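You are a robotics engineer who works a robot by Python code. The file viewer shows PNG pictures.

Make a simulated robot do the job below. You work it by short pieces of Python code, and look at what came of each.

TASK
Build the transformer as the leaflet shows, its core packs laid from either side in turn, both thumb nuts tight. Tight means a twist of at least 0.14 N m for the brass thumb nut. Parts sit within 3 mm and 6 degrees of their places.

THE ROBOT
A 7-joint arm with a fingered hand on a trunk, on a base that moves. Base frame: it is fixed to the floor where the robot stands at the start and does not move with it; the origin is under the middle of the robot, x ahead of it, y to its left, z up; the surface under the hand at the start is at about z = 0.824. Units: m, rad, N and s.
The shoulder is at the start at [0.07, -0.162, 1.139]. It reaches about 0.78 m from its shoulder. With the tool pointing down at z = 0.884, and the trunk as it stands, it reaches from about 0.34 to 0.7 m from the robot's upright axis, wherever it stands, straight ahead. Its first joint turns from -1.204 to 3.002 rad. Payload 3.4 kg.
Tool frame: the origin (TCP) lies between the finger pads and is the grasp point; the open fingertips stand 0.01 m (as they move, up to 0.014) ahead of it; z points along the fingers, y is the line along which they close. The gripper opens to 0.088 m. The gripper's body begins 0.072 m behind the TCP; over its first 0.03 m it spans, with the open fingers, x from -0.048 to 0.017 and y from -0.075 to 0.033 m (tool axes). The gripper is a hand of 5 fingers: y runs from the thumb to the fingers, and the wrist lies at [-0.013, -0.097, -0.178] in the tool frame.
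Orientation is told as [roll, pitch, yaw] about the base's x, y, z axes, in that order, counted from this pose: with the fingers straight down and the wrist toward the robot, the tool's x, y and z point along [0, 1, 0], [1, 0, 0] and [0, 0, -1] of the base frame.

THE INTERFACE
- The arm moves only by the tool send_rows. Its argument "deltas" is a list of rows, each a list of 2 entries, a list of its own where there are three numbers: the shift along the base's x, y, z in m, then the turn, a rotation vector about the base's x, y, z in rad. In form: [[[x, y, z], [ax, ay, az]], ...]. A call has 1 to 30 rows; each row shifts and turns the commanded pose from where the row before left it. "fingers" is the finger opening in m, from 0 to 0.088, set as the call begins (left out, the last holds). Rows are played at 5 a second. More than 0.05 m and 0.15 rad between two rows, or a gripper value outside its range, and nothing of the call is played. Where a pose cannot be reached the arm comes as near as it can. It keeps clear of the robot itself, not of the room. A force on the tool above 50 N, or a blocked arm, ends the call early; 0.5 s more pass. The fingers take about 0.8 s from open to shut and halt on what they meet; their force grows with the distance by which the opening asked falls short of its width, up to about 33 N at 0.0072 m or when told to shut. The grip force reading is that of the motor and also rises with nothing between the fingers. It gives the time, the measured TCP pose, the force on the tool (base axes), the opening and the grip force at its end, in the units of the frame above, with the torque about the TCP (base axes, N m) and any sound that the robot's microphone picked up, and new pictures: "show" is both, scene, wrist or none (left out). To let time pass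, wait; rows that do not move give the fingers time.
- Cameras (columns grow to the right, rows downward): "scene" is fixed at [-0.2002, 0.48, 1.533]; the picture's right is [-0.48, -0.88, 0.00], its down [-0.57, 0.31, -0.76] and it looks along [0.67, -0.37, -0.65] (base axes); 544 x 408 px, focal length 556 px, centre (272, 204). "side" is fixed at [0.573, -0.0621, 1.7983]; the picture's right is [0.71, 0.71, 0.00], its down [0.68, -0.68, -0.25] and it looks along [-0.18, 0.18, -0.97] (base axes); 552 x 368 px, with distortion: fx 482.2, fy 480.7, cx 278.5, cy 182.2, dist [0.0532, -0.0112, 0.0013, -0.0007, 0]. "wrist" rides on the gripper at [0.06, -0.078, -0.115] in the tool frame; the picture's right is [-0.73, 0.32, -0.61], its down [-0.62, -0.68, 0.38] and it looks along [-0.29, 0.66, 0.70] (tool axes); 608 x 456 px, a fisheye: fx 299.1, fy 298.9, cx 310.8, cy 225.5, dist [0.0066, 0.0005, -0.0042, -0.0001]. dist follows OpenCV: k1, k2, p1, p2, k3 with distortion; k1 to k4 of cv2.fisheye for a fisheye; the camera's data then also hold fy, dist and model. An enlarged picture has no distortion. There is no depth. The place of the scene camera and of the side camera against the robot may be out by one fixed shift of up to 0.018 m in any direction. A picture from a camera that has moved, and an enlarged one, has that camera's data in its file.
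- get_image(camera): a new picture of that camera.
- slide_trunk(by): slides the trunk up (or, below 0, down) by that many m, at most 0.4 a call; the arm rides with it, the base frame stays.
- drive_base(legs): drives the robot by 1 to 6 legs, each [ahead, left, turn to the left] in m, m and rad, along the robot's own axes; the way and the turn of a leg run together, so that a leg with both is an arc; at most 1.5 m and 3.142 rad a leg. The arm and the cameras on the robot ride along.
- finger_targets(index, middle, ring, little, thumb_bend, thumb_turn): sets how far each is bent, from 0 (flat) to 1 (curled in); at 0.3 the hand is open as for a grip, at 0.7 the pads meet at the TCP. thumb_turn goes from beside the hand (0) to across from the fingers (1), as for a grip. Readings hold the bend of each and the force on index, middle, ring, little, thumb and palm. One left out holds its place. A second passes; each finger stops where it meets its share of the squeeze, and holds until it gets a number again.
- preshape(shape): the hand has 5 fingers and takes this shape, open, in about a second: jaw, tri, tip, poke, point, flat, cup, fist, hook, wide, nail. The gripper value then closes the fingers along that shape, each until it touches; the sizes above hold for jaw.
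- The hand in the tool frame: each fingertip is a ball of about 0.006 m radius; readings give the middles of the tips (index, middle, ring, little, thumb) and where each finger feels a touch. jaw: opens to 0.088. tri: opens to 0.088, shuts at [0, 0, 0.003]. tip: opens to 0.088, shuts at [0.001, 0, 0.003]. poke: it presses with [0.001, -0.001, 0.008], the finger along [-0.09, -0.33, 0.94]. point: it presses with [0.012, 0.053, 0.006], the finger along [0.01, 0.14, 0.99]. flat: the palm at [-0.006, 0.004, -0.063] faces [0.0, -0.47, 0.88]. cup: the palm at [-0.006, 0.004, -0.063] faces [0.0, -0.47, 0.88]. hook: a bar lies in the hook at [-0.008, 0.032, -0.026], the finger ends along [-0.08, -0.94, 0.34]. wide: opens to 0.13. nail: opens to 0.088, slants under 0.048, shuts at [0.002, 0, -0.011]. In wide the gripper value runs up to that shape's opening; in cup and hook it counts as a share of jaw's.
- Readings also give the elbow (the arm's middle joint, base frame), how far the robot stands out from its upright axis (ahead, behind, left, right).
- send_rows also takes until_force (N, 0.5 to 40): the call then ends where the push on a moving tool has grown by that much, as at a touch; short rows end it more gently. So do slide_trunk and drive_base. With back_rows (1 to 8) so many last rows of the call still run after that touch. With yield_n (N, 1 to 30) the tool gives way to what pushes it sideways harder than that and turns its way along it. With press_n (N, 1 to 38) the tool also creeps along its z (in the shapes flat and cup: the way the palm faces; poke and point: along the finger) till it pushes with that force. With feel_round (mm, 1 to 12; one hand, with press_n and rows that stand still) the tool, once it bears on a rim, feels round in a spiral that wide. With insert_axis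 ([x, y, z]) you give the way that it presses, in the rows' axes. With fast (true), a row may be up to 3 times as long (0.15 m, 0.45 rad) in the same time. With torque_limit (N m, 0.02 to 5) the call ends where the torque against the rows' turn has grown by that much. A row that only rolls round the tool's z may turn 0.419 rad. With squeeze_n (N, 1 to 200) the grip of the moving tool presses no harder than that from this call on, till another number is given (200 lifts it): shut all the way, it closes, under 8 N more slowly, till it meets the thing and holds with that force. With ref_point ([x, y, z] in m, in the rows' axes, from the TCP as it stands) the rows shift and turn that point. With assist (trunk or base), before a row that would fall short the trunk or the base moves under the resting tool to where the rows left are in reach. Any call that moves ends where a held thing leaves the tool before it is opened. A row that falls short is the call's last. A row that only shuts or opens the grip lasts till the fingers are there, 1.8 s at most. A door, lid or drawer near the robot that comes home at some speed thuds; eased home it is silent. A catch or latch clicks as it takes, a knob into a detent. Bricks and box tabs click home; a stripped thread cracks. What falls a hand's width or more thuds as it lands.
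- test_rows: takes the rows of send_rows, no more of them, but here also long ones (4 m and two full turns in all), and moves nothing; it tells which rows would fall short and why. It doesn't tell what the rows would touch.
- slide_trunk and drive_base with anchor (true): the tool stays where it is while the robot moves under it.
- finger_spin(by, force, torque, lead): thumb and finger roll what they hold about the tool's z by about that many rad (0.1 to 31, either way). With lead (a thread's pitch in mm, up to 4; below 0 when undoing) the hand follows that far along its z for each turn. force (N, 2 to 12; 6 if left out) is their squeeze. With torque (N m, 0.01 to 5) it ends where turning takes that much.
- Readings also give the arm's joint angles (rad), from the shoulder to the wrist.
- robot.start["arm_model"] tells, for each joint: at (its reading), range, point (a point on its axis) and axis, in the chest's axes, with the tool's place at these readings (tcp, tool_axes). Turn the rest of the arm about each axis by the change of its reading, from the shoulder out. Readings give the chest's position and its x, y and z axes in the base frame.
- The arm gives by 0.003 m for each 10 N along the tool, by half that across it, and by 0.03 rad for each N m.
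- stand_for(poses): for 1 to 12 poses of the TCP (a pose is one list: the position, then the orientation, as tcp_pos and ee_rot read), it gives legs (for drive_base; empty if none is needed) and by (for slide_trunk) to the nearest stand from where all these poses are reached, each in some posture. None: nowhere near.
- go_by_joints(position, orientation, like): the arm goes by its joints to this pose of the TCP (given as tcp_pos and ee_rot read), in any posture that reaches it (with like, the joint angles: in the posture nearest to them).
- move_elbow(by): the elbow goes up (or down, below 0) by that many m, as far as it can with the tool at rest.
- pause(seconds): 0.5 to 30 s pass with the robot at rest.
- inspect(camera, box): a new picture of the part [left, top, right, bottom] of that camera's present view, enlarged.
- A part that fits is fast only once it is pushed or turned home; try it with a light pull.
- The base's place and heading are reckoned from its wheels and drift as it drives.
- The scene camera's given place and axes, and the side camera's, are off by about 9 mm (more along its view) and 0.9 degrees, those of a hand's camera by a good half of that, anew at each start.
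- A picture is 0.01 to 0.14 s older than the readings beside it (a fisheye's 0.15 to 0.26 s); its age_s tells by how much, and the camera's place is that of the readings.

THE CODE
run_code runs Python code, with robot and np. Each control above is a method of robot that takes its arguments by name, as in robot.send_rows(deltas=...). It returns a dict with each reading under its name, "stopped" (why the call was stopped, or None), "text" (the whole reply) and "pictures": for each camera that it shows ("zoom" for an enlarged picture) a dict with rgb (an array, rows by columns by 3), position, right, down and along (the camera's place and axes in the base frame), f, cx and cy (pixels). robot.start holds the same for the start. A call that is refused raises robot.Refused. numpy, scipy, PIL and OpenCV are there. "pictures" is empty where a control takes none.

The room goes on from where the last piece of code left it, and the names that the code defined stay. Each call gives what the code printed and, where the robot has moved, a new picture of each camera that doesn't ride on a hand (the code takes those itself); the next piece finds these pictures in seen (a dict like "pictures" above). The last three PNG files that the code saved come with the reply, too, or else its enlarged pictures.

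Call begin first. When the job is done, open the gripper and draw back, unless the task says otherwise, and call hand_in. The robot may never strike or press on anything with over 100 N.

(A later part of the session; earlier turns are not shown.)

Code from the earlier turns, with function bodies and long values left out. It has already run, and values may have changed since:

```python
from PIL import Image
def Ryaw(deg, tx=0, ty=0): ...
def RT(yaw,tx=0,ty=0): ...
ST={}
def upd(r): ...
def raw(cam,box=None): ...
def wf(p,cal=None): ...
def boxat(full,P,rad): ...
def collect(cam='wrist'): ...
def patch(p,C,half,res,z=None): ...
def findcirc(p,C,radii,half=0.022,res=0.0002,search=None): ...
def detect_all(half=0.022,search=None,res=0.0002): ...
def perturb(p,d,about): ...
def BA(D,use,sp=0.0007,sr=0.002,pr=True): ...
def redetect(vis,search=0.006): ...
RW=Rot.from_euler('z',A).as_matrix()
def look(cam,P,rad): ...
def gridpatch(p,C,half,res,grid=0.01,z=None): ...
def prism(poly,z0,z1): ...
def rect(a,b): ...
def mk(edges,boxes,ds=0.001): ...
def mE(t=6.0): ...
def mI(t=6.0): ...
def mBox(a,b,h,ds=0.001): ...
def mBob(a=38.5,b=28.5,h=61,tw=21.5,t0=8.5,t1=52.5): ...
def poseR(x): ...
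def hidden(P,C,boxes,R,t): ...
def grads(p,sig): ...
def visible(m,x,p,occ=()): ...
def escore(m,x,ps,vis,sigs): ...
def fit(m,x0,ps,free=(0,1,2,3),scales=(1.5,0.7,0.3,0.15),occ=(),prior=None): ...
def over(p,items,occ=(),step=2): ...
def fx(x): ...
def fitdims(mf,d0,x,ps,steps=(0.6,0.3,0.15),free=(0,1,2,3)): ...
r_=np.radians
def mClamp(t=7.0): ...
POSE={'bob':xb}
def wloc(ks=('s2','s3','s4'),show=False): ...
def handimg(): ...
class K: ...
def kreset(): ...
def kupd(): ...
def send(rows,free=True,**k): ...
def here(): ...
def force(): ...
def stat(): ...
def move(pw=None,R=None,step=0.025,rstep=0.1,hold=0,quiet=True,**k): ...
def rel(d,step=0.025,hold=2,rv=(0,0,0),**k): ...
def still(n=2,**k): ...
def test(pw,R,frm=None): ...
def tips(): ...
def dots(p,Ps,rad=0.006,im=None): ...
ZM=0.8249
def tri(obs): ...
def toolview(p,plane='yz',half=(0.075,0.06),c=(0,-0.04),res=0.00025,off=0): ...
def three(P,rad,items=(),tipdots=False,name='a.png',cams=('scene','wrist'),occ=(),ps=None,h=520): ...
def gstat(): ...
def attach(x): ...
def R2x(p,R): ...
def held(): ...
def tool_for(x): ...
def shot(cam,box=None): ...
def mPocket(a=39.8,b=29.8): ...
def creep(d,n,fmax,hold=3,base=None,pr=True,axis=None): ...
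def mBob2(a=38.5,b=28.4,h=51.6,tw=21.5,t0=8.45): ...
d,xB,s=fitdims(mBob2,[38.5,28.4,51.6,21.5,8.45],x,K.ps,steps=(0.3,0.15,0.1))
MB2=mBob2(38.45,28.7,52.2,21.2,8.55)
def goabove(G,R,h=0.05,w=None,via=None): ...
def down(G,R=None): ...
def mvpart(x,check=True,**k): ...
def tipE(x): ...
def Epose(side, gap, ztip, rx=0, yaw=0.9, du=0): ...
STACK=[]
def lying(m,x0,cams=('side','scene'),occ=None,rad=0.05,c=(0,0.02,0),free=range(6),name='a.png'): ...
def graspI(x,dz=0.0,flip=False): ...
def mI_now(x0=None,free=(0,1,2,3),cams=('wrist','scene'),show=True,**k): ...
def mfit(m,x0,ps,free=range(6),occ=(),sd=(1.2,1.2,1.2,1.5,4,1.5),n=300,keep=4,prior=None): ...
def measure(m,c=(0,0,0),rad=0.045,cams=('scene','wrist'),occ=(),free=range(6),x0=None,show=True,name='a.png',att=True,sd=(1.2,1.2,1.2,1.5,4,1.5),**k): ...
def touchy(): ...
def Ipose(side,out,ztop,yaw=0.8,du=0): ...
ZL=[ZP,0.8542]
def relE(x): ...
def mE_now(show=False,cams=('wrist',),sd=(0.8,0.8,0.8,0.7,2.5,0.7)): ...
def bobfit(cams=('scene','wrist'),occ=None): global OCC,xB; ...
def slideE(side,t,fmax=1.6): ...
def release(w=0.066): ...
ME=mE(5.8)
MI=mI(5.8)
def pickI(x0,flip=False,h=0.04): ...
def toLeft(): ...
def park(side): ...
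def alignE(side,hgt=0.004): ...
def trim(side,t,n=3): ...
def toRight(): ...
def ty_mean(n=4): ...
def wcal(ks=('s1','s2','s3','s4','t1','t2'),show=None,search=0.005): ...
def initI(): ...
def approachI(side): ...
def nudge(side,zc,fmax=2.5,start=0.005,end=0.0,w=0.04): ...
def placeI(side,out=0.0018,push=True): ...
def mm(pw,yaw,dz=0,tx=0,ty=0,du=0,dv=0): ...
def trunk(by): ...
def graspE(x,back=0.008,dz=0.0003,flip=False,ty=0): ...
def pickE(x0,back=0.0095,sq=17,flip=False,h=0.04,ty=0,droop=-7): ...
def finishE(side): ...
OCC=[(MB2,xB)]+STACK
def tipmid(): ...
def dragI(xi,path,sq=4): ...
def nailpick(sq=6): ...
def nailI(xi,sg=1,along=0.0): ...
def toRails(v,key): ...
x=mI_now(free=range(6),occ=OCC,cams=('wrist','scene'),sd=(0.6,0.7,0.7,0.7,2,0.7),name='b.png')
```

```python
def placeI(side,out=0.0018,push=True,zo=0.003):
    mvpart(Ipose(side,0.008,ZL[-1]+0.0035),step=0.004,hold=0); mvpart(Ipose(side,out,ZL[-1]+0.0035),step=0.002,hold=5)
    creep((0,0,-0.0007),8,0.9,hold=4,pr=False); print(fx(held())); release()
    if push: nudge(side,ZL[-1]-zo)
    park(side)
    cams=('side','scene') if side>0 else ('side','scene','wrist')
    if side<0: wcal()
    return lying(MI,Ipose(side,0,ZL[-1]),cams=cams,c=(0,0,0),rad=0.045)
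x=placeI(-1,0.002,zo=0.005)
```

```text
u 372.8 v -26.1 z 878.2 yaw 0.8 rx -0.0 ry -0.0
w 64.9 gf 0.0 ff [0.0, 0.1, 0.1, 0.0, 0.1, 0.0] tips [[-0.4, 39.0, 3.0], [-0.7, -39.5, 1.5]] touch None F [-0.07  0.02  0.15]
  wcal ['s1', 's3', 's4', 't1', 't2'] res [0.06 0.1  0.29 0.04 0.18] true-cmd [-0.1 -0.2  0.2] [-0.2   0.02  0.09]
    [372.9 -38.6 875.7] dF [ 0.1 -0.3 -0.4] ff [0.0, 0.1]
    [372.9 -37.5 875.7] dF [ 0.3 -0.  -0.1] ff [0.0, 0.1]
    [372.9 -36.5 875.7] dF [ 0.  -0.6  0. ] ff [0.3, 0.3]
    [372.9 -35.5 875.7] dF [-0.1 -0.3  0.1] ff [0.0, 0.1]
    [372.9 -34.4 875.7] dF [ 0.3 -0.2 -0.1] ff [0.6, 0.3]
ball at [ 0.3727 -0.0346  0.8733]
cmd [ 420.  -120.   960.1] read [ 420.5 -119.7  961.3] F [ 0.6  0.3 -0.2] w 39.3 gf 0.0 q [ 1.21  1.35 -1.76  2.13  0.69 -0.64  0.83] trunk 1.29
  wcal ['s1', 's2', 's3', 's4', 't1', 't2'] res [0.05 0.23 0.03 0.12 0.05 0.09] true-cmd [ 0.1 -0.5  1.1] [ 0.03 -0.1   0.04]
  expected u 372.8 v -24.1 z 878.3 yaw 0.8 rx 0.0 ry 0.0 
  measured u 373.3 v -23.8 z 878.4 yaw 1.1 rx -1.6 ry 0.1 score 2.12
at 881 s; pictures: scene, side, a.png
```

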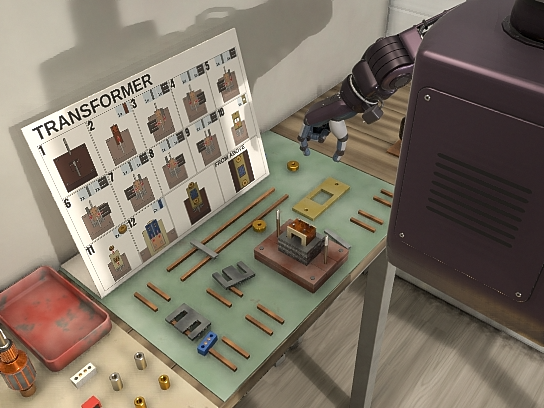

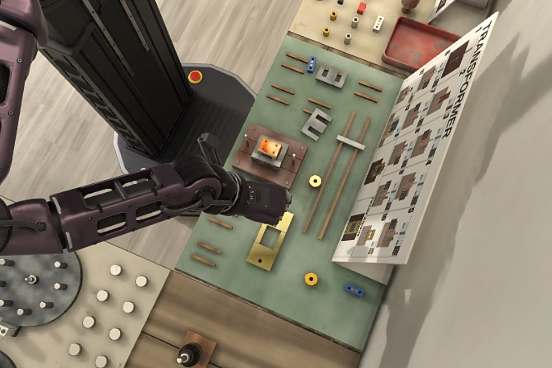

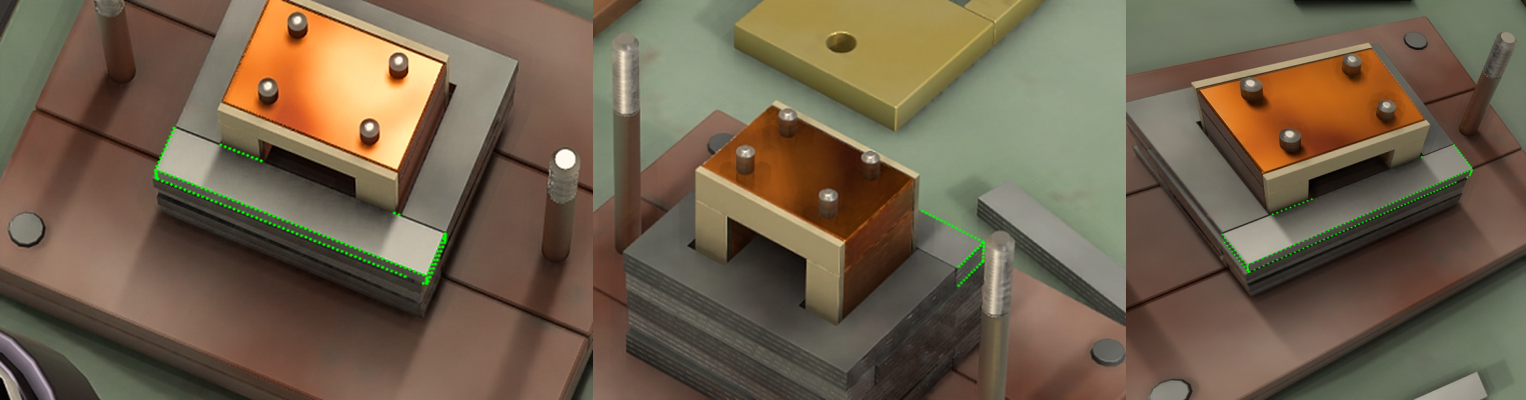

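```python
STACK.append((MI,x)); STACK[8]=(ME,np.array([0.3732,0.0212,0.8783,r_(180.5),0,0])); OCC=[(MB2,xB)]+STACK
ps=[look(c,POSE['B1'][:3]-[0,0,0.005],0.028) for c in('side','scene')]
d,xb1,s=fitdims(lambda a,b,h:mBox(a,b,h,0.0005),[35,12,12],POSE['B1'],ps,steps=(0.5,0.3,0.15)); print(d,fx(xb1),s)
MBL=mBox(*d,0.0005); BD=d; POSE['B1']=xb1
three(None,0,[(MBL,xb1)],ps=ps)
Image.fromarray(np.hstack([gridpatch(ps[0],xb1[:3],0.025,0.0001,0.005),gridpatch(ps[1],xb1[:3],0.025,0.0001,0.005)])).save('b.png')
```

```text
[33.7 12.7 12.7] u 370.8 v 224.8 z 836.9 yaw -80.0 rx 0.0 ry 0.0 1.5689007722005686
at 881 s; pictures: a.png, b.png
```

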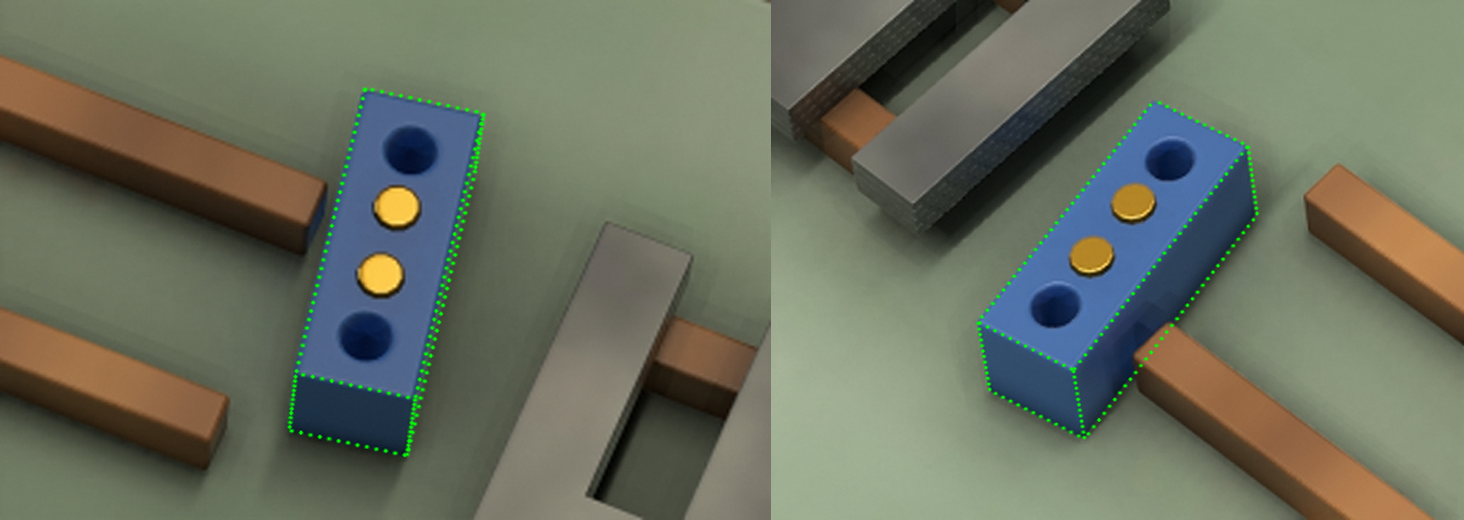

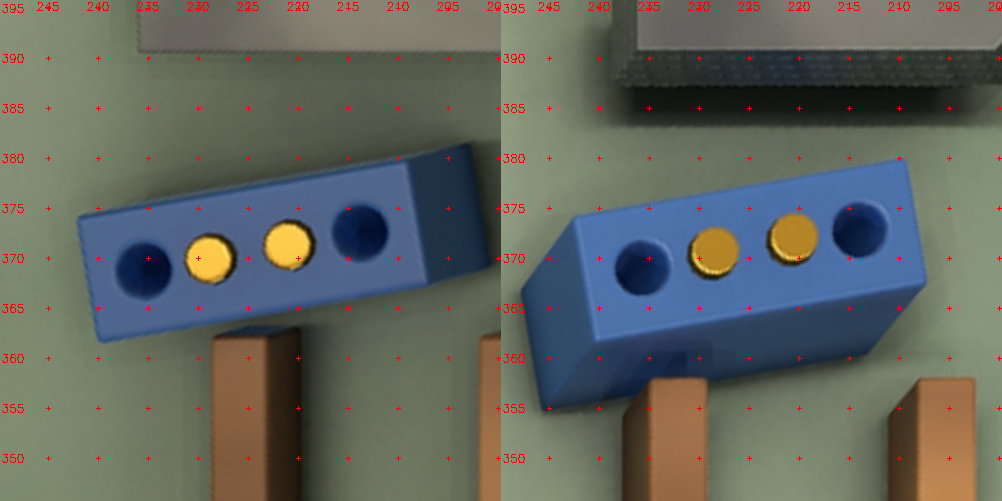

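```python
def pickB(x0,flip,dz=-0.0012):
    G,R=graspI(x0,dz=dz,flip=flip); goabove(G,R,0.11,w=0.045); goabove(G,R,0.04); down(G)
    x=measure(MBL,(0,0,-0.005),0.03,cams=('wrist',),x0=x0,free=(0,1,3),show=False,sd=(0.8,0.8,0.8,0.5,1,1))
    d=x[:3]-x0[:3]
    if np.abs(d).max()>0.0009: print('  adjust',(d*1e3).round(1)); rel(np.clip(d,-0.002,0.002)*0.7,hold=2); attach(x)
    still(3,fingers=0.040); still(7,fingers=0.0,squeeze_n=8)
    if ST['stopped']: still(4,fingers=0.0,squeeze_n=8)
    gstat(); rel((0,0,0.018),step=0.003,hold=4); gstat()
    x=measure(MBL,(0,0,-0.005),0.03,cams=('wrist',),sd=(0.8,0.8,0.8,1,3,1)); print(K.hp); return x
move((0.42,0.05,0.97),RT(60))
x=pickB(POSE['B1'],True)
```

```text
cmd [370.7 225.3 835.8] read [370.3 225.3 836.5] F [-0.3  0.1 -0.3] w 44.2 gf 0.0 q [ 1.18  0.24 -2.05  1.53  1.53 -0.42 -0.57] trunk 1.291
  expected u 370.8 v 224.8 z 836.9 yaw -80.0 rx 0.0 ry 0.0 
  measured u 371.0 v 224.8 z 836.9 yaw -79.8 rx 0.0 ry 0.0 score 1.37
w 28.4 gf 8.1 ff [7.9, 0.0, 0.0, 0.1, 8.1, 0.0] tips [[0.5, 19.8, 3.1], [0.7, -20.9, 1.9]] touch [[0.0001, 0.0169, 0.0029], None, None, None, [-0.0003, -0.0169, 0.0027]] F [0.07 0.18 0.03]
w 28.4 gf 7.9 ff [7.9, 0.0, 0.0, 0.0, 8.2, 0.0] tips [[0.5, 19.8, 3.1], [0.7, -20.9, 1.9]] touch [[0.0006, 0.0174, 0.0029], None, None, None, [-0.0002, -0.0174, 0.0025]] F [-0.1  -0.04  0.04]
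  expected u 371.0 v 224.8 z 855.0 yaw -79.8 rx 0.0 ry 0.0 
  measured u 371.9 v 226.4 z 854.0 yaw -80.4 rx -1.5 ry 0.2 score 1.52
[-0.0014  0.0009 -0.0002]
at 895 s; pictures: scene, side, a.png
```

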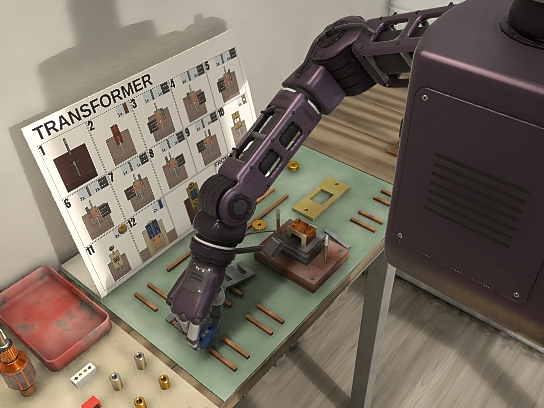

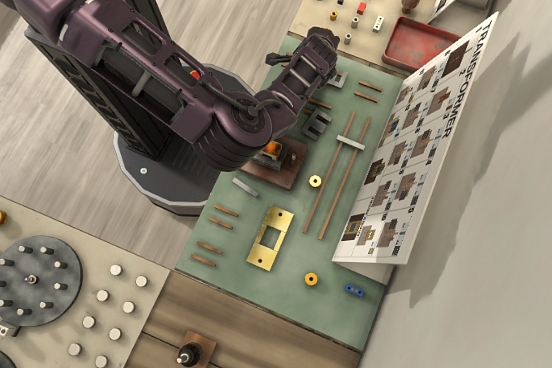

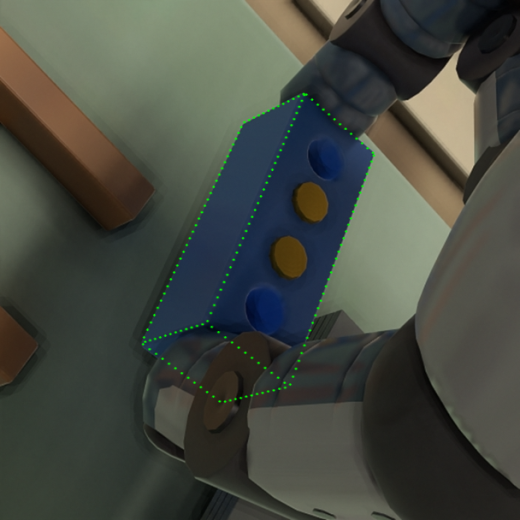

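```python
rel((0,0,0.06),step=0.015,hold=0); mvpart([0.43,0.10,0.95,r_(-120)]); mvpart([0.48,-0.14,0.95,r_(-175)]); mvpart([0.508,-0.148,0.88,r_(180)])
mvpart([0.508,-0.148,0.842,r_(180)],step=0.008,hold=4); creep((0,0,-0.0008),9,1.0,pr=False); POSE['B1']=held(); print(fx(POSE['B1']))
release(0.044); rel((0,0,0.04),step=0.008,hold=0); move((0.47,-0.1,0.96),RT(10),fingers=0.071); move((0.44,0.17,0.95),RT(5))
x=pickE(POSE['E6'],back=0.0105)
```

```text
u 508.0 v -147.9 z 835.6 yaw 180.0 rx 0.0 ry 0.0
w 44.2 gf 0.0 ff [0.0, 0.0, 0.0, 0.0, 0.0, 0.0] tips [[0.1, 28.4, 2.8], [0.4, -29.5, 1.8]] touch None F [ 0.09  0.12 -0.14]
cmd [421.1 206.6 837.4] read [419.7 206.8 838.2] F [-0.2 -0.3 -0.2] w 71.7 gf 0.0 q [ 1.13  0.08 -2.1   1.66  0.38 -1.33  2.03] trunk 1.291
  expected u 420.7 v 196.1 z 837.1 yaw -0.0 rx 0.0 ry 0.0 
  measured u 421.8 v 195.3 z 836.3 yaw -0.3 rx 0.0 ry 0.0 score 1.6
  adjust [ 1.1 -0.8 -0.8]
w 52.2 gf 16.7 ff [16.6, 0.1, 0.1, 0.0, 16.9, 0.0] tips [[0.1, 31.9, 3.0], [0.2, -34.8, 2.8]] touch [[-0.0001, 0.0291, 0.0034], None, None, None, [0.0006, -0.0312, 0.0029]] F [ 0.03 -0.02  0.36]
w 52.2 gf 16.9 ff [16.8, 0.0, 0.1, 0.0, 16.6, 0.1] tips [[0.1, 31.9, 3.0], [0.2, -34.8, 2.8]] touch [[-0.0006, 0.0284, 0.0032], None, None, None, [0.0, -0.0305, 0.0022]] F [-0.17  0.09 -0.54]
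  expected u 421.7 v 195.3 z 850.4 yaw -0.3 rx -7.0 ry 0.0 
  measured u 421.5 v 196.0 z 851.2 yaw -0.4 rx -4.6 ry -0.4 score 1.69
[-0.01   -0.0002 -0.0002]
at 933 s; pictures: scene, side, a.png
```

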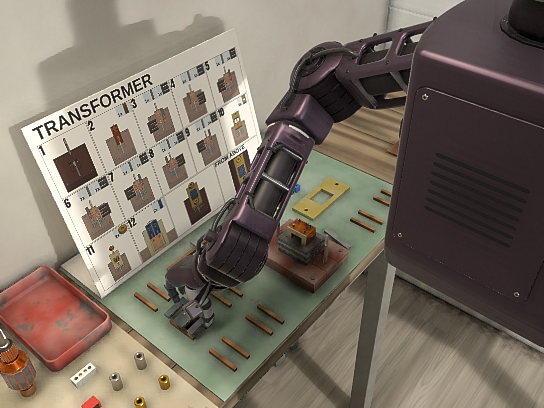

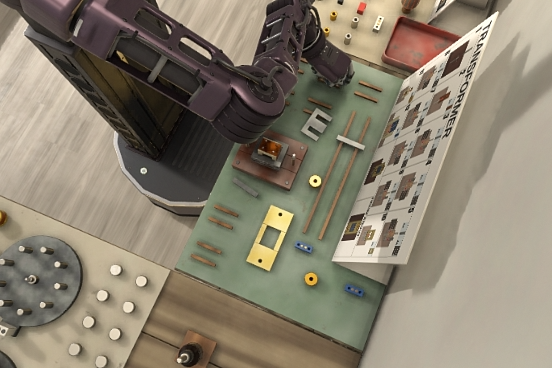

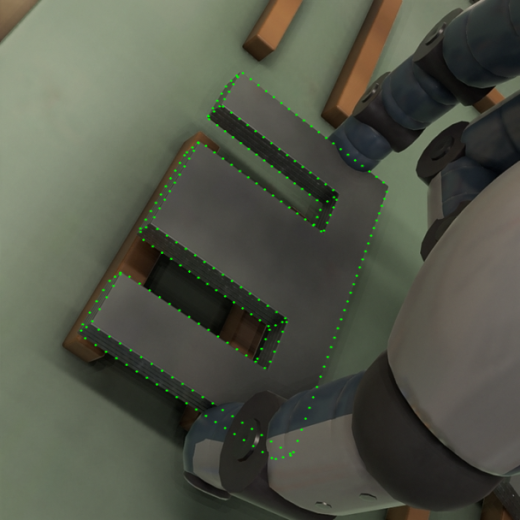

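```python
rel((0.005,0,0.04),step=0.012,hold=0); mvpart([0.43,0.12,0.945,0]); mvpart([0.41,-0.075,0.945,0])
x,t=alignE(-1,0.0035); t=trim(-1,t)
```

```text
cmd [372.9 -60.5 892.8] read [374.2 -59.6 892.7] F [-0.  -0.  -0.6] w 52.1 gf 17.0 q [ 1.23  1.09 -2.15  2.23  0.04 -0.97  1.83] trunk 1.293
  wcal ['s1', 's3', 's4', 't1', 't2'] res [0.12 0.23 0.24 0.08 0.14] true-cmd [0.7 0.1 0.4] [-0.08  0.09 -0.13]
  expected u 372.8 v -70.5 z 892.3 yaw 0.1 rx 0.0 ry 0.0 
  measured u 373.1 v -69.7 z 893.3 yaw -0.6 rx -3.0 ry 0.3 score 1.82
  tip: du 0.90 dv -25.8 over stack 7.0 | back du 0.47 dv -65.4 underside 9.0
  bobbin u 372.6 v -4.3 z 900.2 yaw 0.6 rx -0.3 ry -0.1 2.47
  wcal ['s1', 's3', 's4', 't1', 't2'] res [0.11 0.17 0.27 0.06 0.13] true-cmd [ 0.1 -1.1  0. ] [-0.12  0.08  0.02]
  expected u 373.3 v -62.6 z 888.2 yaw 0.6 rx -0.5 ry -0.0 
  measured u 373.1 v -64.6 z 888.0 yaw 2.1 rx -1.3 ry 0.2 score 1.78
  tip: du -1.22 dv -20.5 over stack 2.8 | back du -0.18 dv -60.3 underside 3.7
  wcal ['s1', 's3', 's4', 't1', 't2'] res [0.05 0.11 0.32 0.07 0.2 ] true-cmd [-0.1 -0.3  0.3] [-0.2  -0.04  0.14]
  expected u 373.3 v -60.4 z 888.7 yaw 0.6 rx -1.3 ry -0.0 
  measured u 373.0 v -59.0 z 888.7 yaw -0.4 rx -1.1 ry -0.2 score 1.98
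  tip: du 0.45 dv -14.9 over stack 3.6 | back du -0.27 dv -54.7 underside 4.4
  wcal ['s1', 's3', 's4', 't1', 't2'] res [0.05 0.1  0.33 0.06 0.21] true-cmd [ 0.5 -0.8  0.3] [-0.21 -0.05  0.12]
  expected u 372.6 v -58.6 z 888.7 yaw -0.4 rx -1.1 ry -0.2 
  measured u 373.0 v -59.1 z 888.9 yaw -0.3 rx -1.3 ry -0.1 score 1.96
  tip: du 0.46 dv -15.0 over stack 3.7 | back du -0.20 dv -54.8 underside 4.6
  wcal ['s1', 's3', 's4', 't1', 't2'] res [0.05 0.12 0.32 0.08 0.2 ] true-cmd [-0.1 -0.5 -0.2] [-0.2  -0.04  0.12]
  expected u 372.6 v -58.7 z 888.9 yaw -0.3 rx -1.3 ry -0.1 
  measured u 372.2 v -59.0 z 888.5 yaw 1.0 rx -1.8 ry -0.1 score 1.94
  tip: du -1.22 dv -15.0 over stack 3.0 | back du -1.00 dv -54.8 underside 4.2
  wcal ['s1', 's3', 's4', 't1', 't2'] res [0.05 0.12 0.32 0.08 0.2 ] true-cmd [ 0.4 -0.8 -0.3] [-0.21 -0.05  0.11]
  expected u 373.3 v -58.7 z 888.4 yaw 1.0 rx -1.8 ry -0.1 
  measured u 373.8 v -58.9 z 888.4 yaw 1.0 rx -1.9 ry -0.1 score 1.99
  tip: du 0.36 dv -14.9 over stack 2.7 | back du 0.60 dv -54.7 underside 4.1
at 946 s; pictures: scene, side, a.png
```

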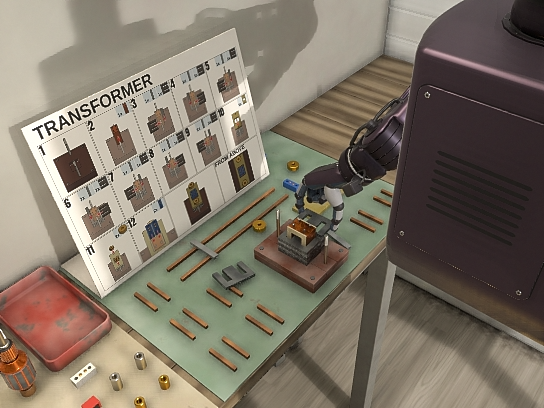

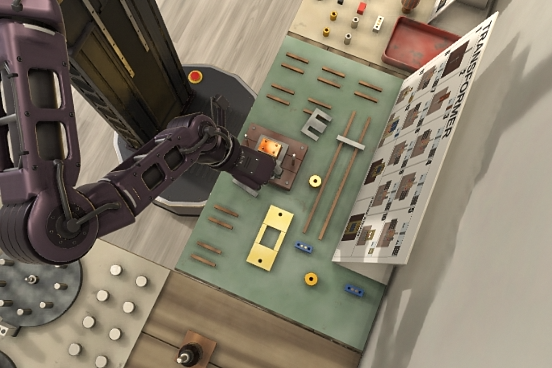

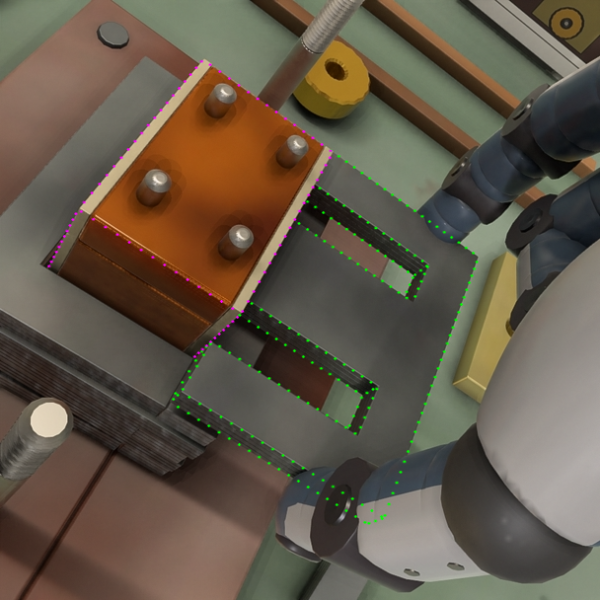

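```python
ok=slideE(-1,t); print(ok,fx(held()))
if ok: x=finishE(-1)
```

```text
[373.5 -46.1 888.6] dF [-0.3 -0.  -0.1] ff [16.5, 16.5]
    [373.5 -44.1 888.6] dF [ 0.4 -0.1 -0.1] ff [16.5, 16.4]
    [373.5 -42.1 888.6] dF [-0.3  0.  -0.2] ff [16.6, 16.9]
    [373.5 -38.1 888.6] dF [ 0.3  0.  -0.2] ff [16.5, 16.4]
    [373.4 -34.2 888.6] dF [ 0.5 -0.1  0.3] ff [16.7, 16.4]
    [373.4 -30.2 888.6] dF [0.3 0.1 0.2] ff [16.6, 16.4]
    [373.3 -26.2 888.6] dF [0.4 0.  0.1] ff [16.5, 16.3]
    [373.3 -22.2 888.6] dF [ 0.4  0.3 -0.1] ff [16.7, 16.4]
    [373.2 -18.3 888.6] dF [ 0.7  0.1 -0. ] ff [16.6, 16.3]
True u 373.5 v -29.1 z 888.4 yaw 1.0 rx -1.9 ry -0.1
    [373.2 -18.3 887.9] dF [-0.6 -0.8  0.5] ff [16.5, 16.5]
    [373.2 -18.3 887.2] dF [-0.1 -0.4  0.3] ff [16.6, 16.4]
    [373.2 -18.3 886.5] dF [-0.1 -0.7  0.5] ff [16.7, 16.4]
    [373.2 -18.3 885.8] dF [-0.  -1.2  0. ] ff [16.6, 16.3]
    [373.2 -18.3 885.1] dF [-0.2 -1.   0.3] ff [16.4, 16.5]
    [373.2 -18.3 884.4] dF [-0.  -0.9  0.6] ff [16.5, 16.4]
w 65.2 gf 0.0 ff [0.0, 0.1, 0.0, 0.0, 0.1, 0.1] tips [[0.4, 38.7, 3.6], [0.5, -39.8, 2.1]] touch None F [-0.03 -0.21 -0.32]
cmd [ 419.9 -120.1  960. ] read [ 418.7 -120.7  960.1] F [ 0.1  0.1 -0.4] w 65.2 gf 0.0 q [ 1.58  1.31 -2.19  2.14  0.61 -0.58  0.98] trunk 1.29
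  wcal ['s1', 's2', 's3', 's4', 't1', 't2'] res [0.13 0.25 0.11 0.17 0.09 0.06] true-cmd [-0.4  0.   0.2] [-0.2  -0.   -0.02]
  expected u 372.5 v -29.1 z 884.3 yaw 0.6 rx 0.0 ry 0.0 
  measured u 372.7 v -28.0 z 884.4 yaw 0.2 rx -0.0 ry -0.1 score 1.87
  tip: du 0.12 dv 16.3 over stack 0.1 | back du -0.18 dv -23.7 underside 0.1
at 968 s; pictures: scene, side, a.png
```

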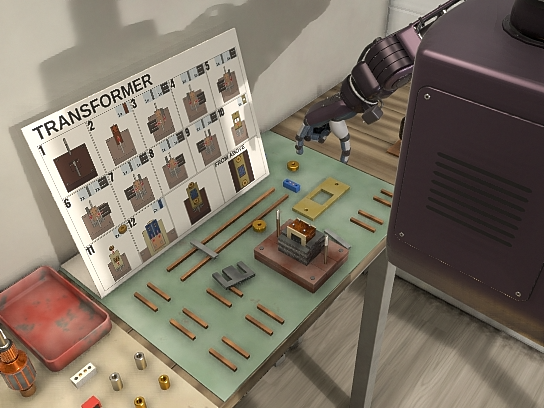

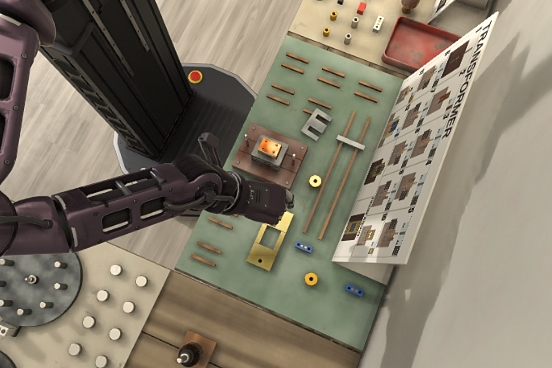

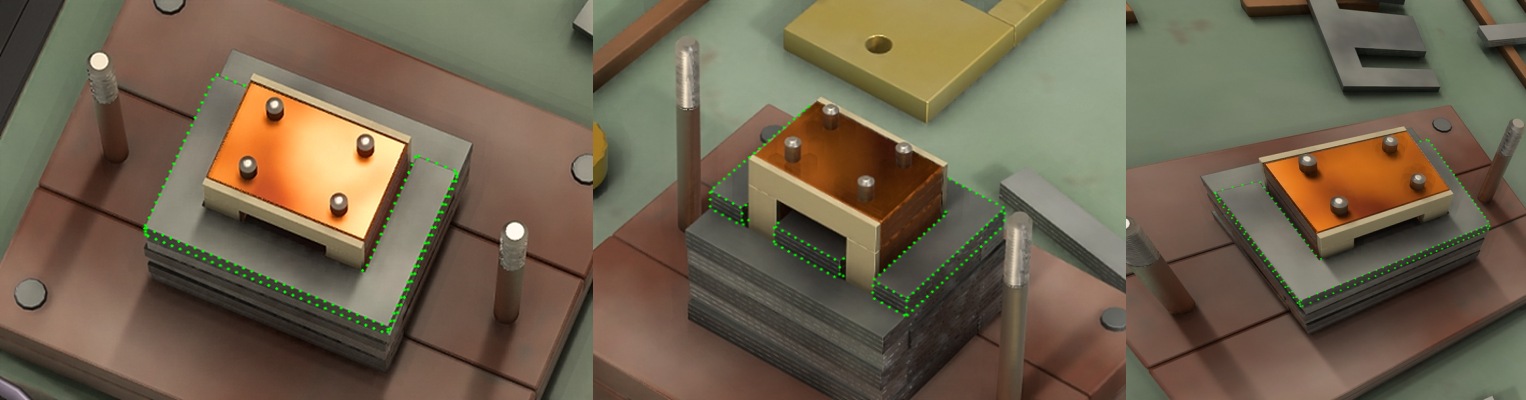

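```python
STACK.append((ME,x)); ZL.append(0.8843); OCC=[(MB2,xB)]+STACK
def pickI(x0,flip=False,h=0.04):
    G,R=graspI(x0,dz=-0.0002,flip=flip); goabove(G,R,0.11,w=0.071); goabove(G,R,h); down(G)
    x=mI_now(x0,cams=('wrist',),show=False,free=(0,1,3),sd=(0.6,0.6,0.6,0.5,1,1))
    d=x[:3]-x0[:3]
    if abs(d[1])>0.0009: print('  adjust',(d*1e3).round(1)); rel(np.clip(d*[0,1,0],-0.002,0.002)*0.7,hold=2)
    still(3,fingers=0.066); still(7,fingers=0.0,squeeze_n=8)
    if ST['stopped']: still(4,fingers=0.0,squeeze_n=8)
    gstat(); rel((0,0,0.012),step=0.003,hold=4); gstat()
    assert 0.052<ST['grip_width']<0.061
    K.hp=np.array([0,touchy(),0.0]); K.hR=Ryaw(0).T
move((0.44,0.0,0.97),RT(10))
pickI(POSE['I3'])
rel((0,0,0.06),step=0.015,hold=0); toLeft(); x=approachI(1)
```

```text
cmd [513.5  90.2 837.1] read [514.1  90.3 838.5] F [-0.1 -0.1 -0.2] w 70.1 gf 0.0 q [ 1.12  0.41 -1.92  1.55  0.36 -1.04  1.72] trunk 1.29
  expected u 512.9 v 90.2 z 837.1 yaw -1.0 rx 0.0 ry 0.0 
  measured u 512.8 v 90.8 z 837.1 yaw -0.9 rx 0.0 ry 0.0 score 1.77
w 55.9 gf 8.4 ff [7.6, 0.1, 0.1, 0.0, 7.6, 0.1] tips [[0.4, 32.7, 4.5], [-0.2, -33.8, 1.6]] touch [[-0.0002, 0.0302, 0.0046], None, None, None, [-0.0003, -0.0298, 0.0039]] F [-0.01 -0.11 -0.09]
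w 55.9 gf 8.1 ff [7.7, 0.0, 0.0, 0.0, 7.6, 0.1] tips [[0.4, 32.7, 4.5], [0.1, -34.8, 3.2]] touch [[0.0003, 0.03, 0.0042], None, None, None, [0.0003, -0.0299, 0.003]] F [-0.07 -0.13  0.05]
cmd [372.   33.8 889.3] read [371.7  33.1 888.9] F [-0.2  0.1 -0.4] w 54.8 gf 7.7 q [ 1.43  0.39 -2.19  1.5   2.08 -1.25 -2.29] trunk 1.29
  touch y [-1.1 -0.9 -1. ] tips y [-0.3 -0.3 -0.3]
  wcal ['s1', 's2', 's3', 's4', 't1', 't2'] res [0.28 0.34 0.04 0.09 0.29 0.12] true-cmd [0.  0.9 0.1] [ 0.01  0.15 -0.03]
  expected u 373.0 v 34.7 z 889.6 yaw -179.2 rx 0.0 ry 0.0 
  measured u 372.5 v 34.1 z 888.9 yaw -178.8 rx -1.0 ry -0.4 score 1.44
[-0.0003 -0.0005  0.0003]
at 994 s; pictures: scene, side, b.png
```

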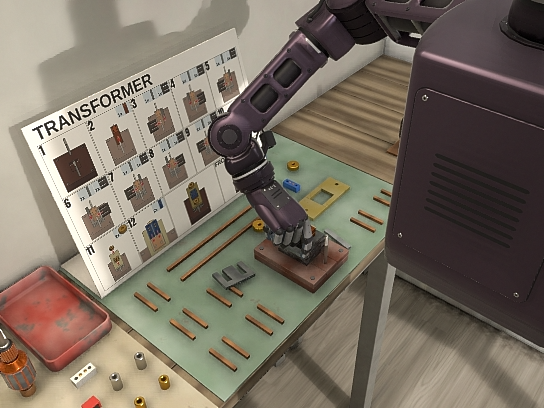

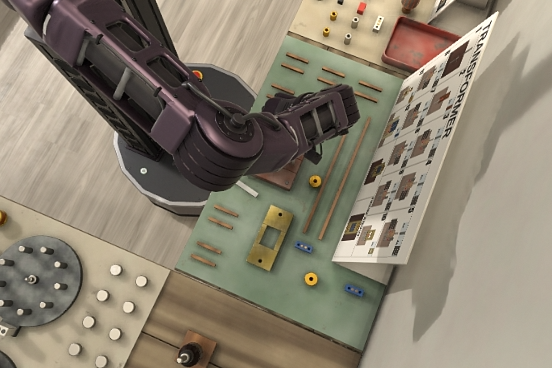

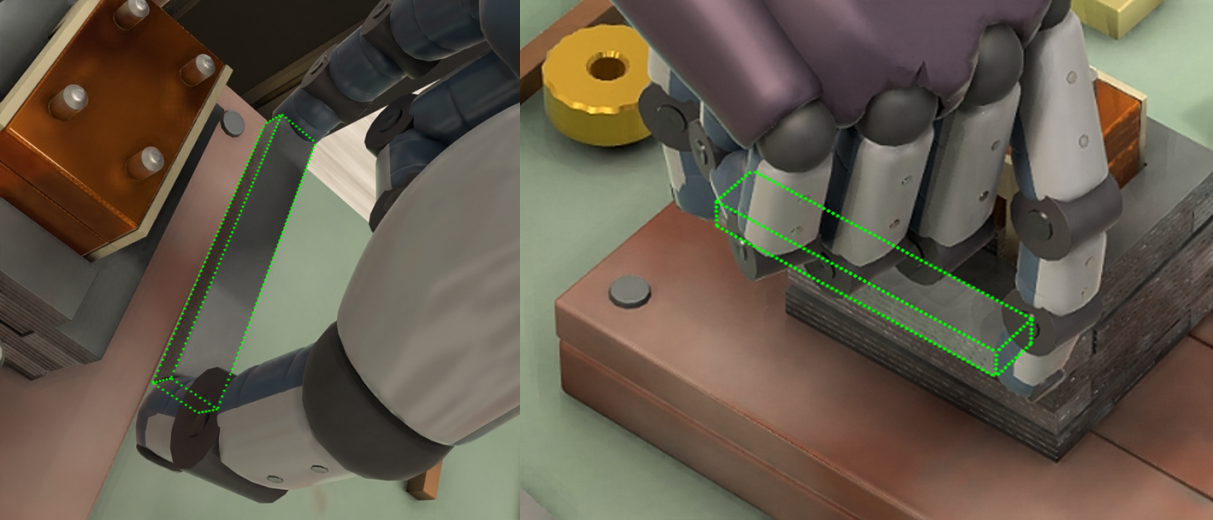

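```python
x=placeI(1,0.0023,zo=0.004)
```

```text
u 372.1 v 18.3 z 883.0 yaw -179.2 rx 0.0 ry 0.0
w 64.4 gf 0.1 ff [0.1, 0.0, 0.0, 0.0, 0.0, 0.1] tips [[0.0, 39.0, 3.4], [-0.5, -39.8, 1.6]] touch None F [ 0.23 -0.04  0.11]
  wcal ['s1', 's2', 's4', 't1', 't2'] res [0.31 0.33 0.11 0.24 0.13] true-cmd [ 0.7  1.1 -0.5] [0.03 0.06 0.01]
    [373.4  30.5 882.7] dF [ 0.2 -0.4  0.2] ff [0.0, 0.0]
    [373.4  29.5 882.7] dF [-0.2  0.1  0. ] ff [0.0, 0.0]
    [373.4  28.4 882.7] dF [ 0.1 -0.5  0.3] ff [0.0, 0.1]
    [373.4  27.4 882.7] dF [-0.1 -0.1 -0. ] ff [0.2, 0.3]
    [373.4  26.4 882.7] dF [0.1 0.6 0.1] ff [0.2, 0.3]
    [373.4  25.4 882.7] dF [0.4 0.7 0.3] ff [0.4, 0.7]
ball at [0.3738 0.025  0.8798]
cmd [419.9 100.  980. ] read [419.2  99.6 980.5] F [-0.   0.2  0.2] w 40.0 gf 0.1 q [ 1.36  0.75 -1.82  2.22  0.64 -0.96  1.04] trunk 1.283
  expected u 372.2 v 15.9 z 884.3 yaw 180.8 rx 0.0 ry 0.0 
  measured u 371.5 v 15.6 z 884.3 yaw 180.2 rx 1.4 ry 0.0 score 1.98
at 1028 s; pictures: scene, side, a.png
```

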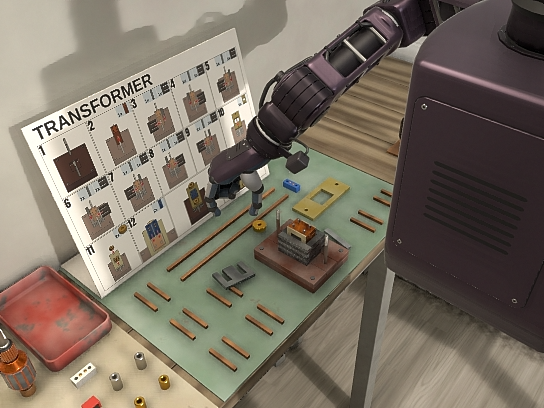

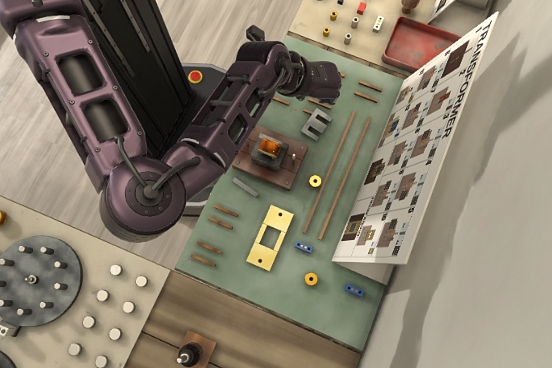

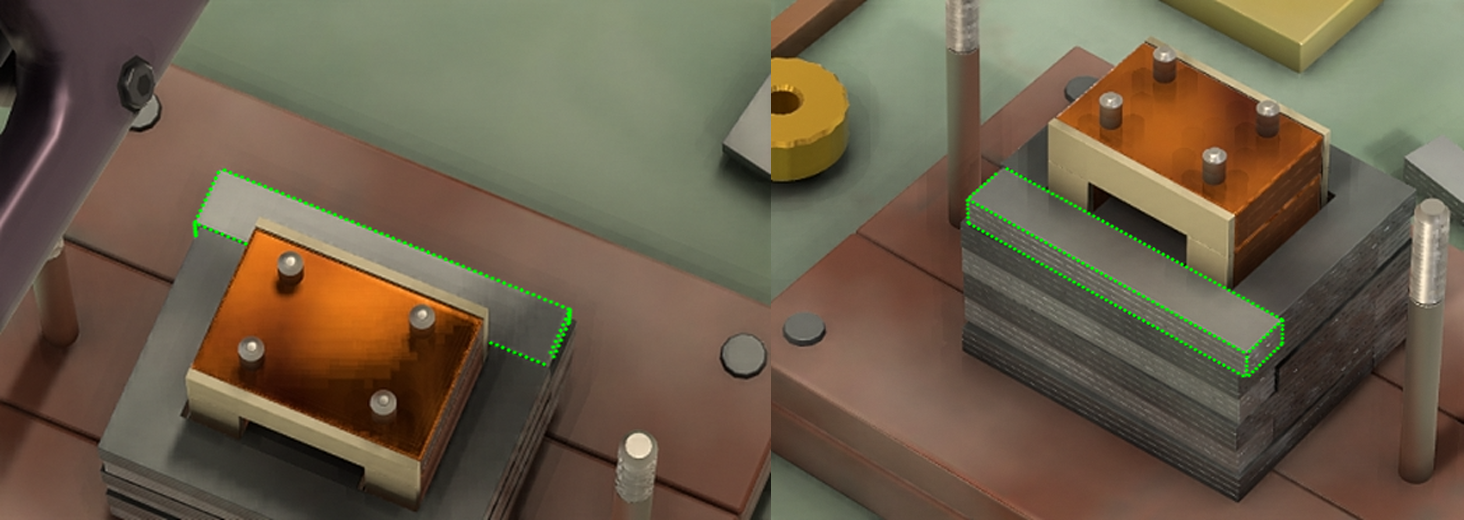

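```python
STACK.append((MI,x)); STACK[10]=(ME,np.array([0.3727,-0.0293,0.8843,r_(0.2),0,0])); OCC=[(MB2,xB)]+STACK
move((0.40,0.0,1.0),RT(40),hold=2)
xe=measure(ME,(0,0.02,0),0.045,cams=('scene','wrist'),x0=POSE['E4'],att=False,sd=(0.5,0.5,0.5,0.5,1,1),show=False); xe=POSE['E4']
c=xe[:3]+poseR(xe)@[-0.0015,0.02,-0.003]; print(c)
R=RT(np.degrees(xe[3])+90); G=c-(RW.T@R)@[0,-0.0005,0.003]; G[2]=max(G[2],ZM+0.0102); print(G)
goabove(G,R,0.10,w=0.051); goabove(G,R,0.04); down(G); gstat()
ps=three(c,0.05,[(ME,xe)],True)
```

```text
expected u 413.2 v 103.9 z 835.1 yaw -101.3 rx -1.9 ry 7.6 
  measured u 413.4 v 104.1 z 835.2 yaw -101.3 rx -1.3 ry 7.6 score 1.62
[0.4331 0.1019 0.8317]
[0.4336 0.1018 0.8351]
cmd [433.6 101.9 835.1] read [433.7 102.8 835.4] F [0.2 0.3 0.5] w 50.3 gf 0.1 q [ 1.28  0.24 -2.3   1.79  0.41 -1.29  2.31] trunk 1.291
w 50.3 gf 0.1 ff [0.0, 0.0, 0.0, 0.0, 0.1, 0.0] tips [[0.1, 31.4, 2.5], [-0.1, -32.1, 1.7]] touch None F [0.2  0.34 0.5 ]
at 1036 s; pictures: scene, side, a.png
```

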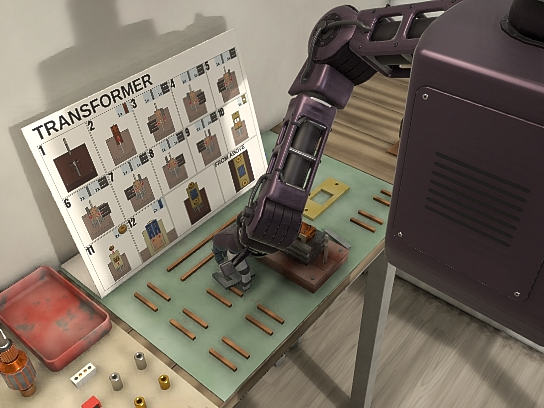

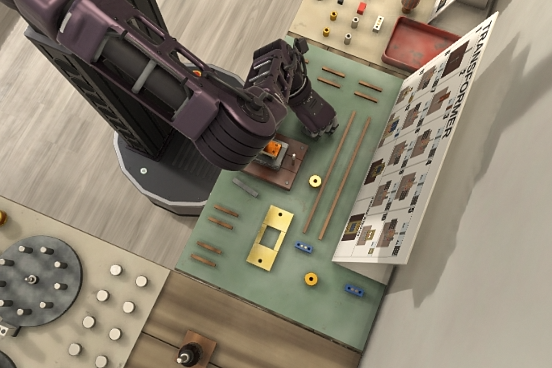

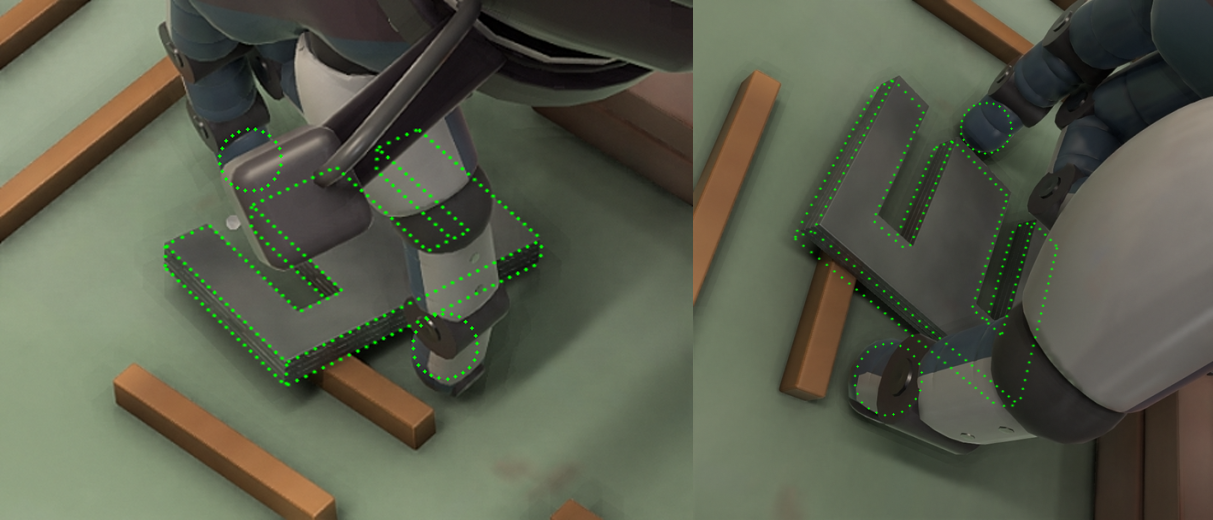

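```python
creep((0,0,-0.0005),2,0.9); attach(xe)
still(3,fingers=0.046); still(7,fingers=0.0,squeeze_n=12)
if ST['stopped']: still(4,fingers=0.0,squeeze_n=12)
gstat(); rel((0,0,0.014),step=0.003,hold=4); gstat()
x=measure(ME,(0,0.02,0),0.045,cams=('wrist','scene'),sd=(1.2,1.2,1.2,1.5,2,5)); print(K.hp)
```

```text
[433.6 101.9 834.6] dF [-0.5 -0.6 -0.4] ff [0.0, 0.1]
    [433.6 101.9 834.1] dF [-0.5 -0.5 -0. ] ff [0.0, 0.0]
w 34.4 gf 11.6 ff [11.1, 0.0, 0.0, 0.0, 10.8, 0.0] tips [[-0.4, 23.1, 3.4], [-0.2, -24.2, 2.0]] touch [[-0.0007, 0.02, 0.0027], None, None, None, [-0.0007, -0.0195, 0.0016]] F [ 0.21 -0.1   0.03]
w 34.3 gf 11.9 ff [10.8, 0.0, 0.0, 0.1, 10.8, 0.1] tips [[-0.4, 23.1, 3.4], [-0.2, -24.2, 2.0]] touch [[-0.0001, 0.0202, 0.0034], None, None, None, [-0.0007, -0.0196, 0.003]] F [-0.07  0.05 -0.63]
  expected u 413.2 v 104.1 z 849.2 yaw -101.3 rx -1.9 ry 7.6 
  measured u 414.4 v 102.4 z 847.3 yaw -101.7 rx -0.8 ry 9.4 score 1.01
[-0.0035 -0.0189  0.0009]
at 1044 s; pictures: scene, side, a.png
```

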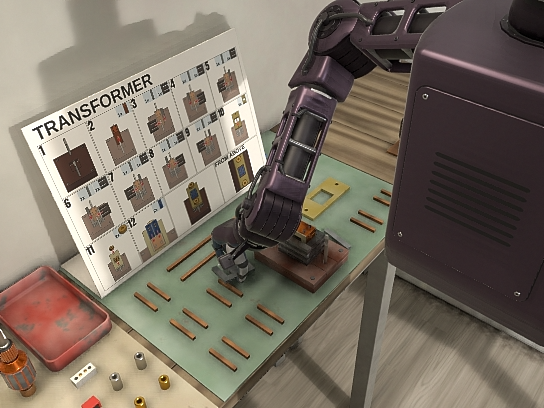

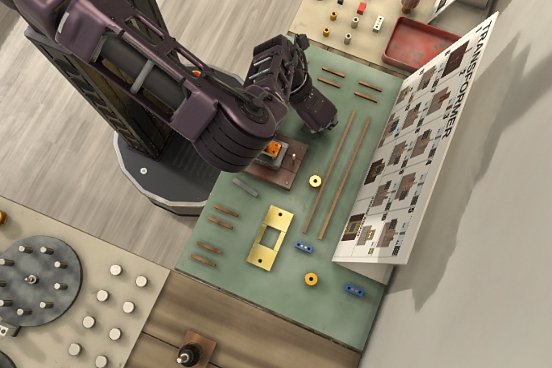

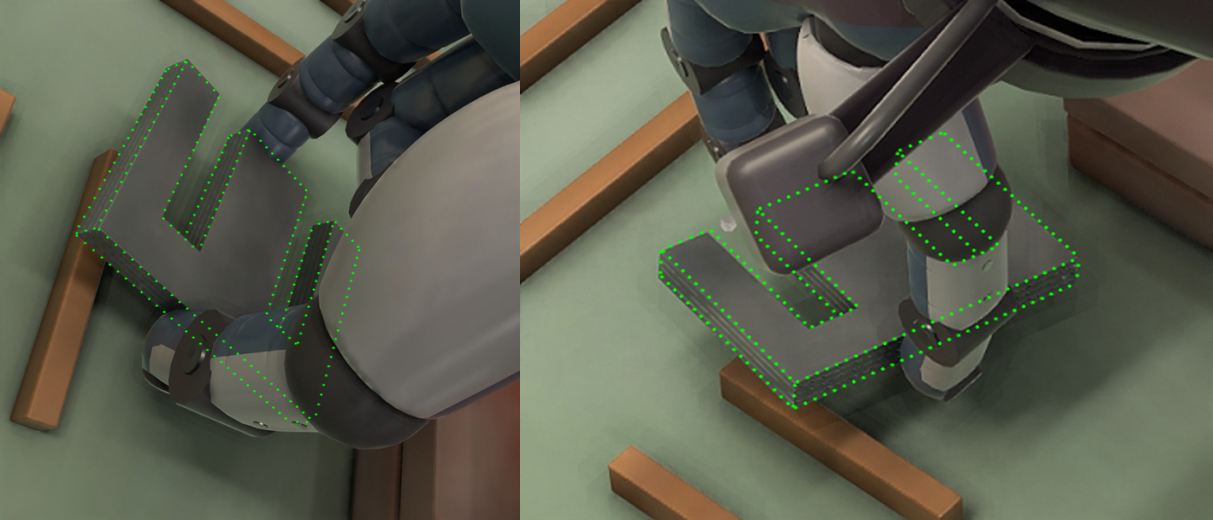

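```python
rel((0,0.01,0.03),step=0.01,hold=0); mvpart([0.4207,0.116,0.89,r_(-50)]); mvpart([0.4207,0.116,0.88,0]); mvpart([0.4207,0.116,0.847,0],step=0.01,hold=4)
x=measure(ME,(0,0.02,0),0.045,cams=('wrist','scene'),sd=(1.2,1.2,1.2,1.5,2,5),name='b.png')
mvpart([0.4207,0.116,0.841,0],step=0.004,hold=4); creep((0,0,-0.0008),8,1.2,pr=False); xs=held(); print(fx(xs)); release(0.05)
rel((0,0,0.04),step=0.01,hold=0); move((0.42,0.12,0.93),RT(40),fingers=0.071); move((0.42,0.10,0.93),RT(5),hold=3)
xs[2]=0.8371; xs[4:]=0
xs=measure(ME,(0,0.02,0),0.045,cams=('wrist','scene'),x0=xs,free=(0,1,3),att=False,name='c.png')
x=pickE(xs,back=0.0108,sq=20)
```

```text
expected u 420.7 v 116.0 z 847.0 yaw 0.0 rx -0.0 ry 0.0 
  measured u 420.5 v 115.4 z 848.2 yaw 0.3 rx -0.5 ry 1.6 score 1.15
u 420.7 v 115.9 z 836.2 yaw -0.0 rx -0.0 ry -0.0
w 52.0 gf 0.0 ff [0.1, 0.1, 0.0, 0.1, 0.0, 0.1] tips [[-0.4, 32.0, 3.8], [-0.9, -31.4, 2.7]] touch None F [-0.06  0.04  0.38]
  expected u 420.7 v 115.9 z 837.1 yaw -0.0 rx 0.0 ry 0.0 
  measured u 421.7 v 115.7 z 837.1 yaw 0.2 rx 0.0 ry 0.0 score 1.55
cmd [422.1 126.4 837.4] read [421.  126.  837.3] F [-0.   0.1  0.4] w 73.2 gf 0.1 q [ 1.09  0.36 -2.03  1.83  0.24 -1.3   1.93] trunk 1.291
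  expected u 421.7 v 115.7 z 837.1 yaw 0.2 rx 0.0 ry 0.0 
  measured u 421.9 v 116.0 z 836.9 yaw 0.1 rx 0.0 ry 0.0 score 1.66
w 52.5 gf 19.9 ff [18.9, 0.0, 0.1, 0.0, 19.0, 0.1] tips [[0.9, 32.6, 4.5], [0.9, -34.1, 3.5]] touch [[0.0014, 0.029, 0.0041], None, None, None, [0.0016, -0.0316, 0.0031]] F [ 0.04 -0.07  0.07]
w 52.5 gf 20.1 ff [19.2, 0.1, 0.1, 0.1, 19.0, 0.0] tips [[0.9, 32.6, 4.5], [0.9, -34.1, 3.5]] touch [[0.0002, 0.03, 0.0031], None, None, None, [0.0002, -0.0296, 0.0034]] F [ 0.12  0.03 -0.82]
  expected u 421.9 v 116.0 z 850.8 yaw 0.1 rx -7.0 ry 0.0 
  measured u 422.1 v 116.2 z 851.2 yaw 0.1 rx -2.8 ry -0.0 score 1.7
[-0.0102  0.      0.0001]
at 1076 s; pictures: scene, side, b.png, c.png, a.png
```

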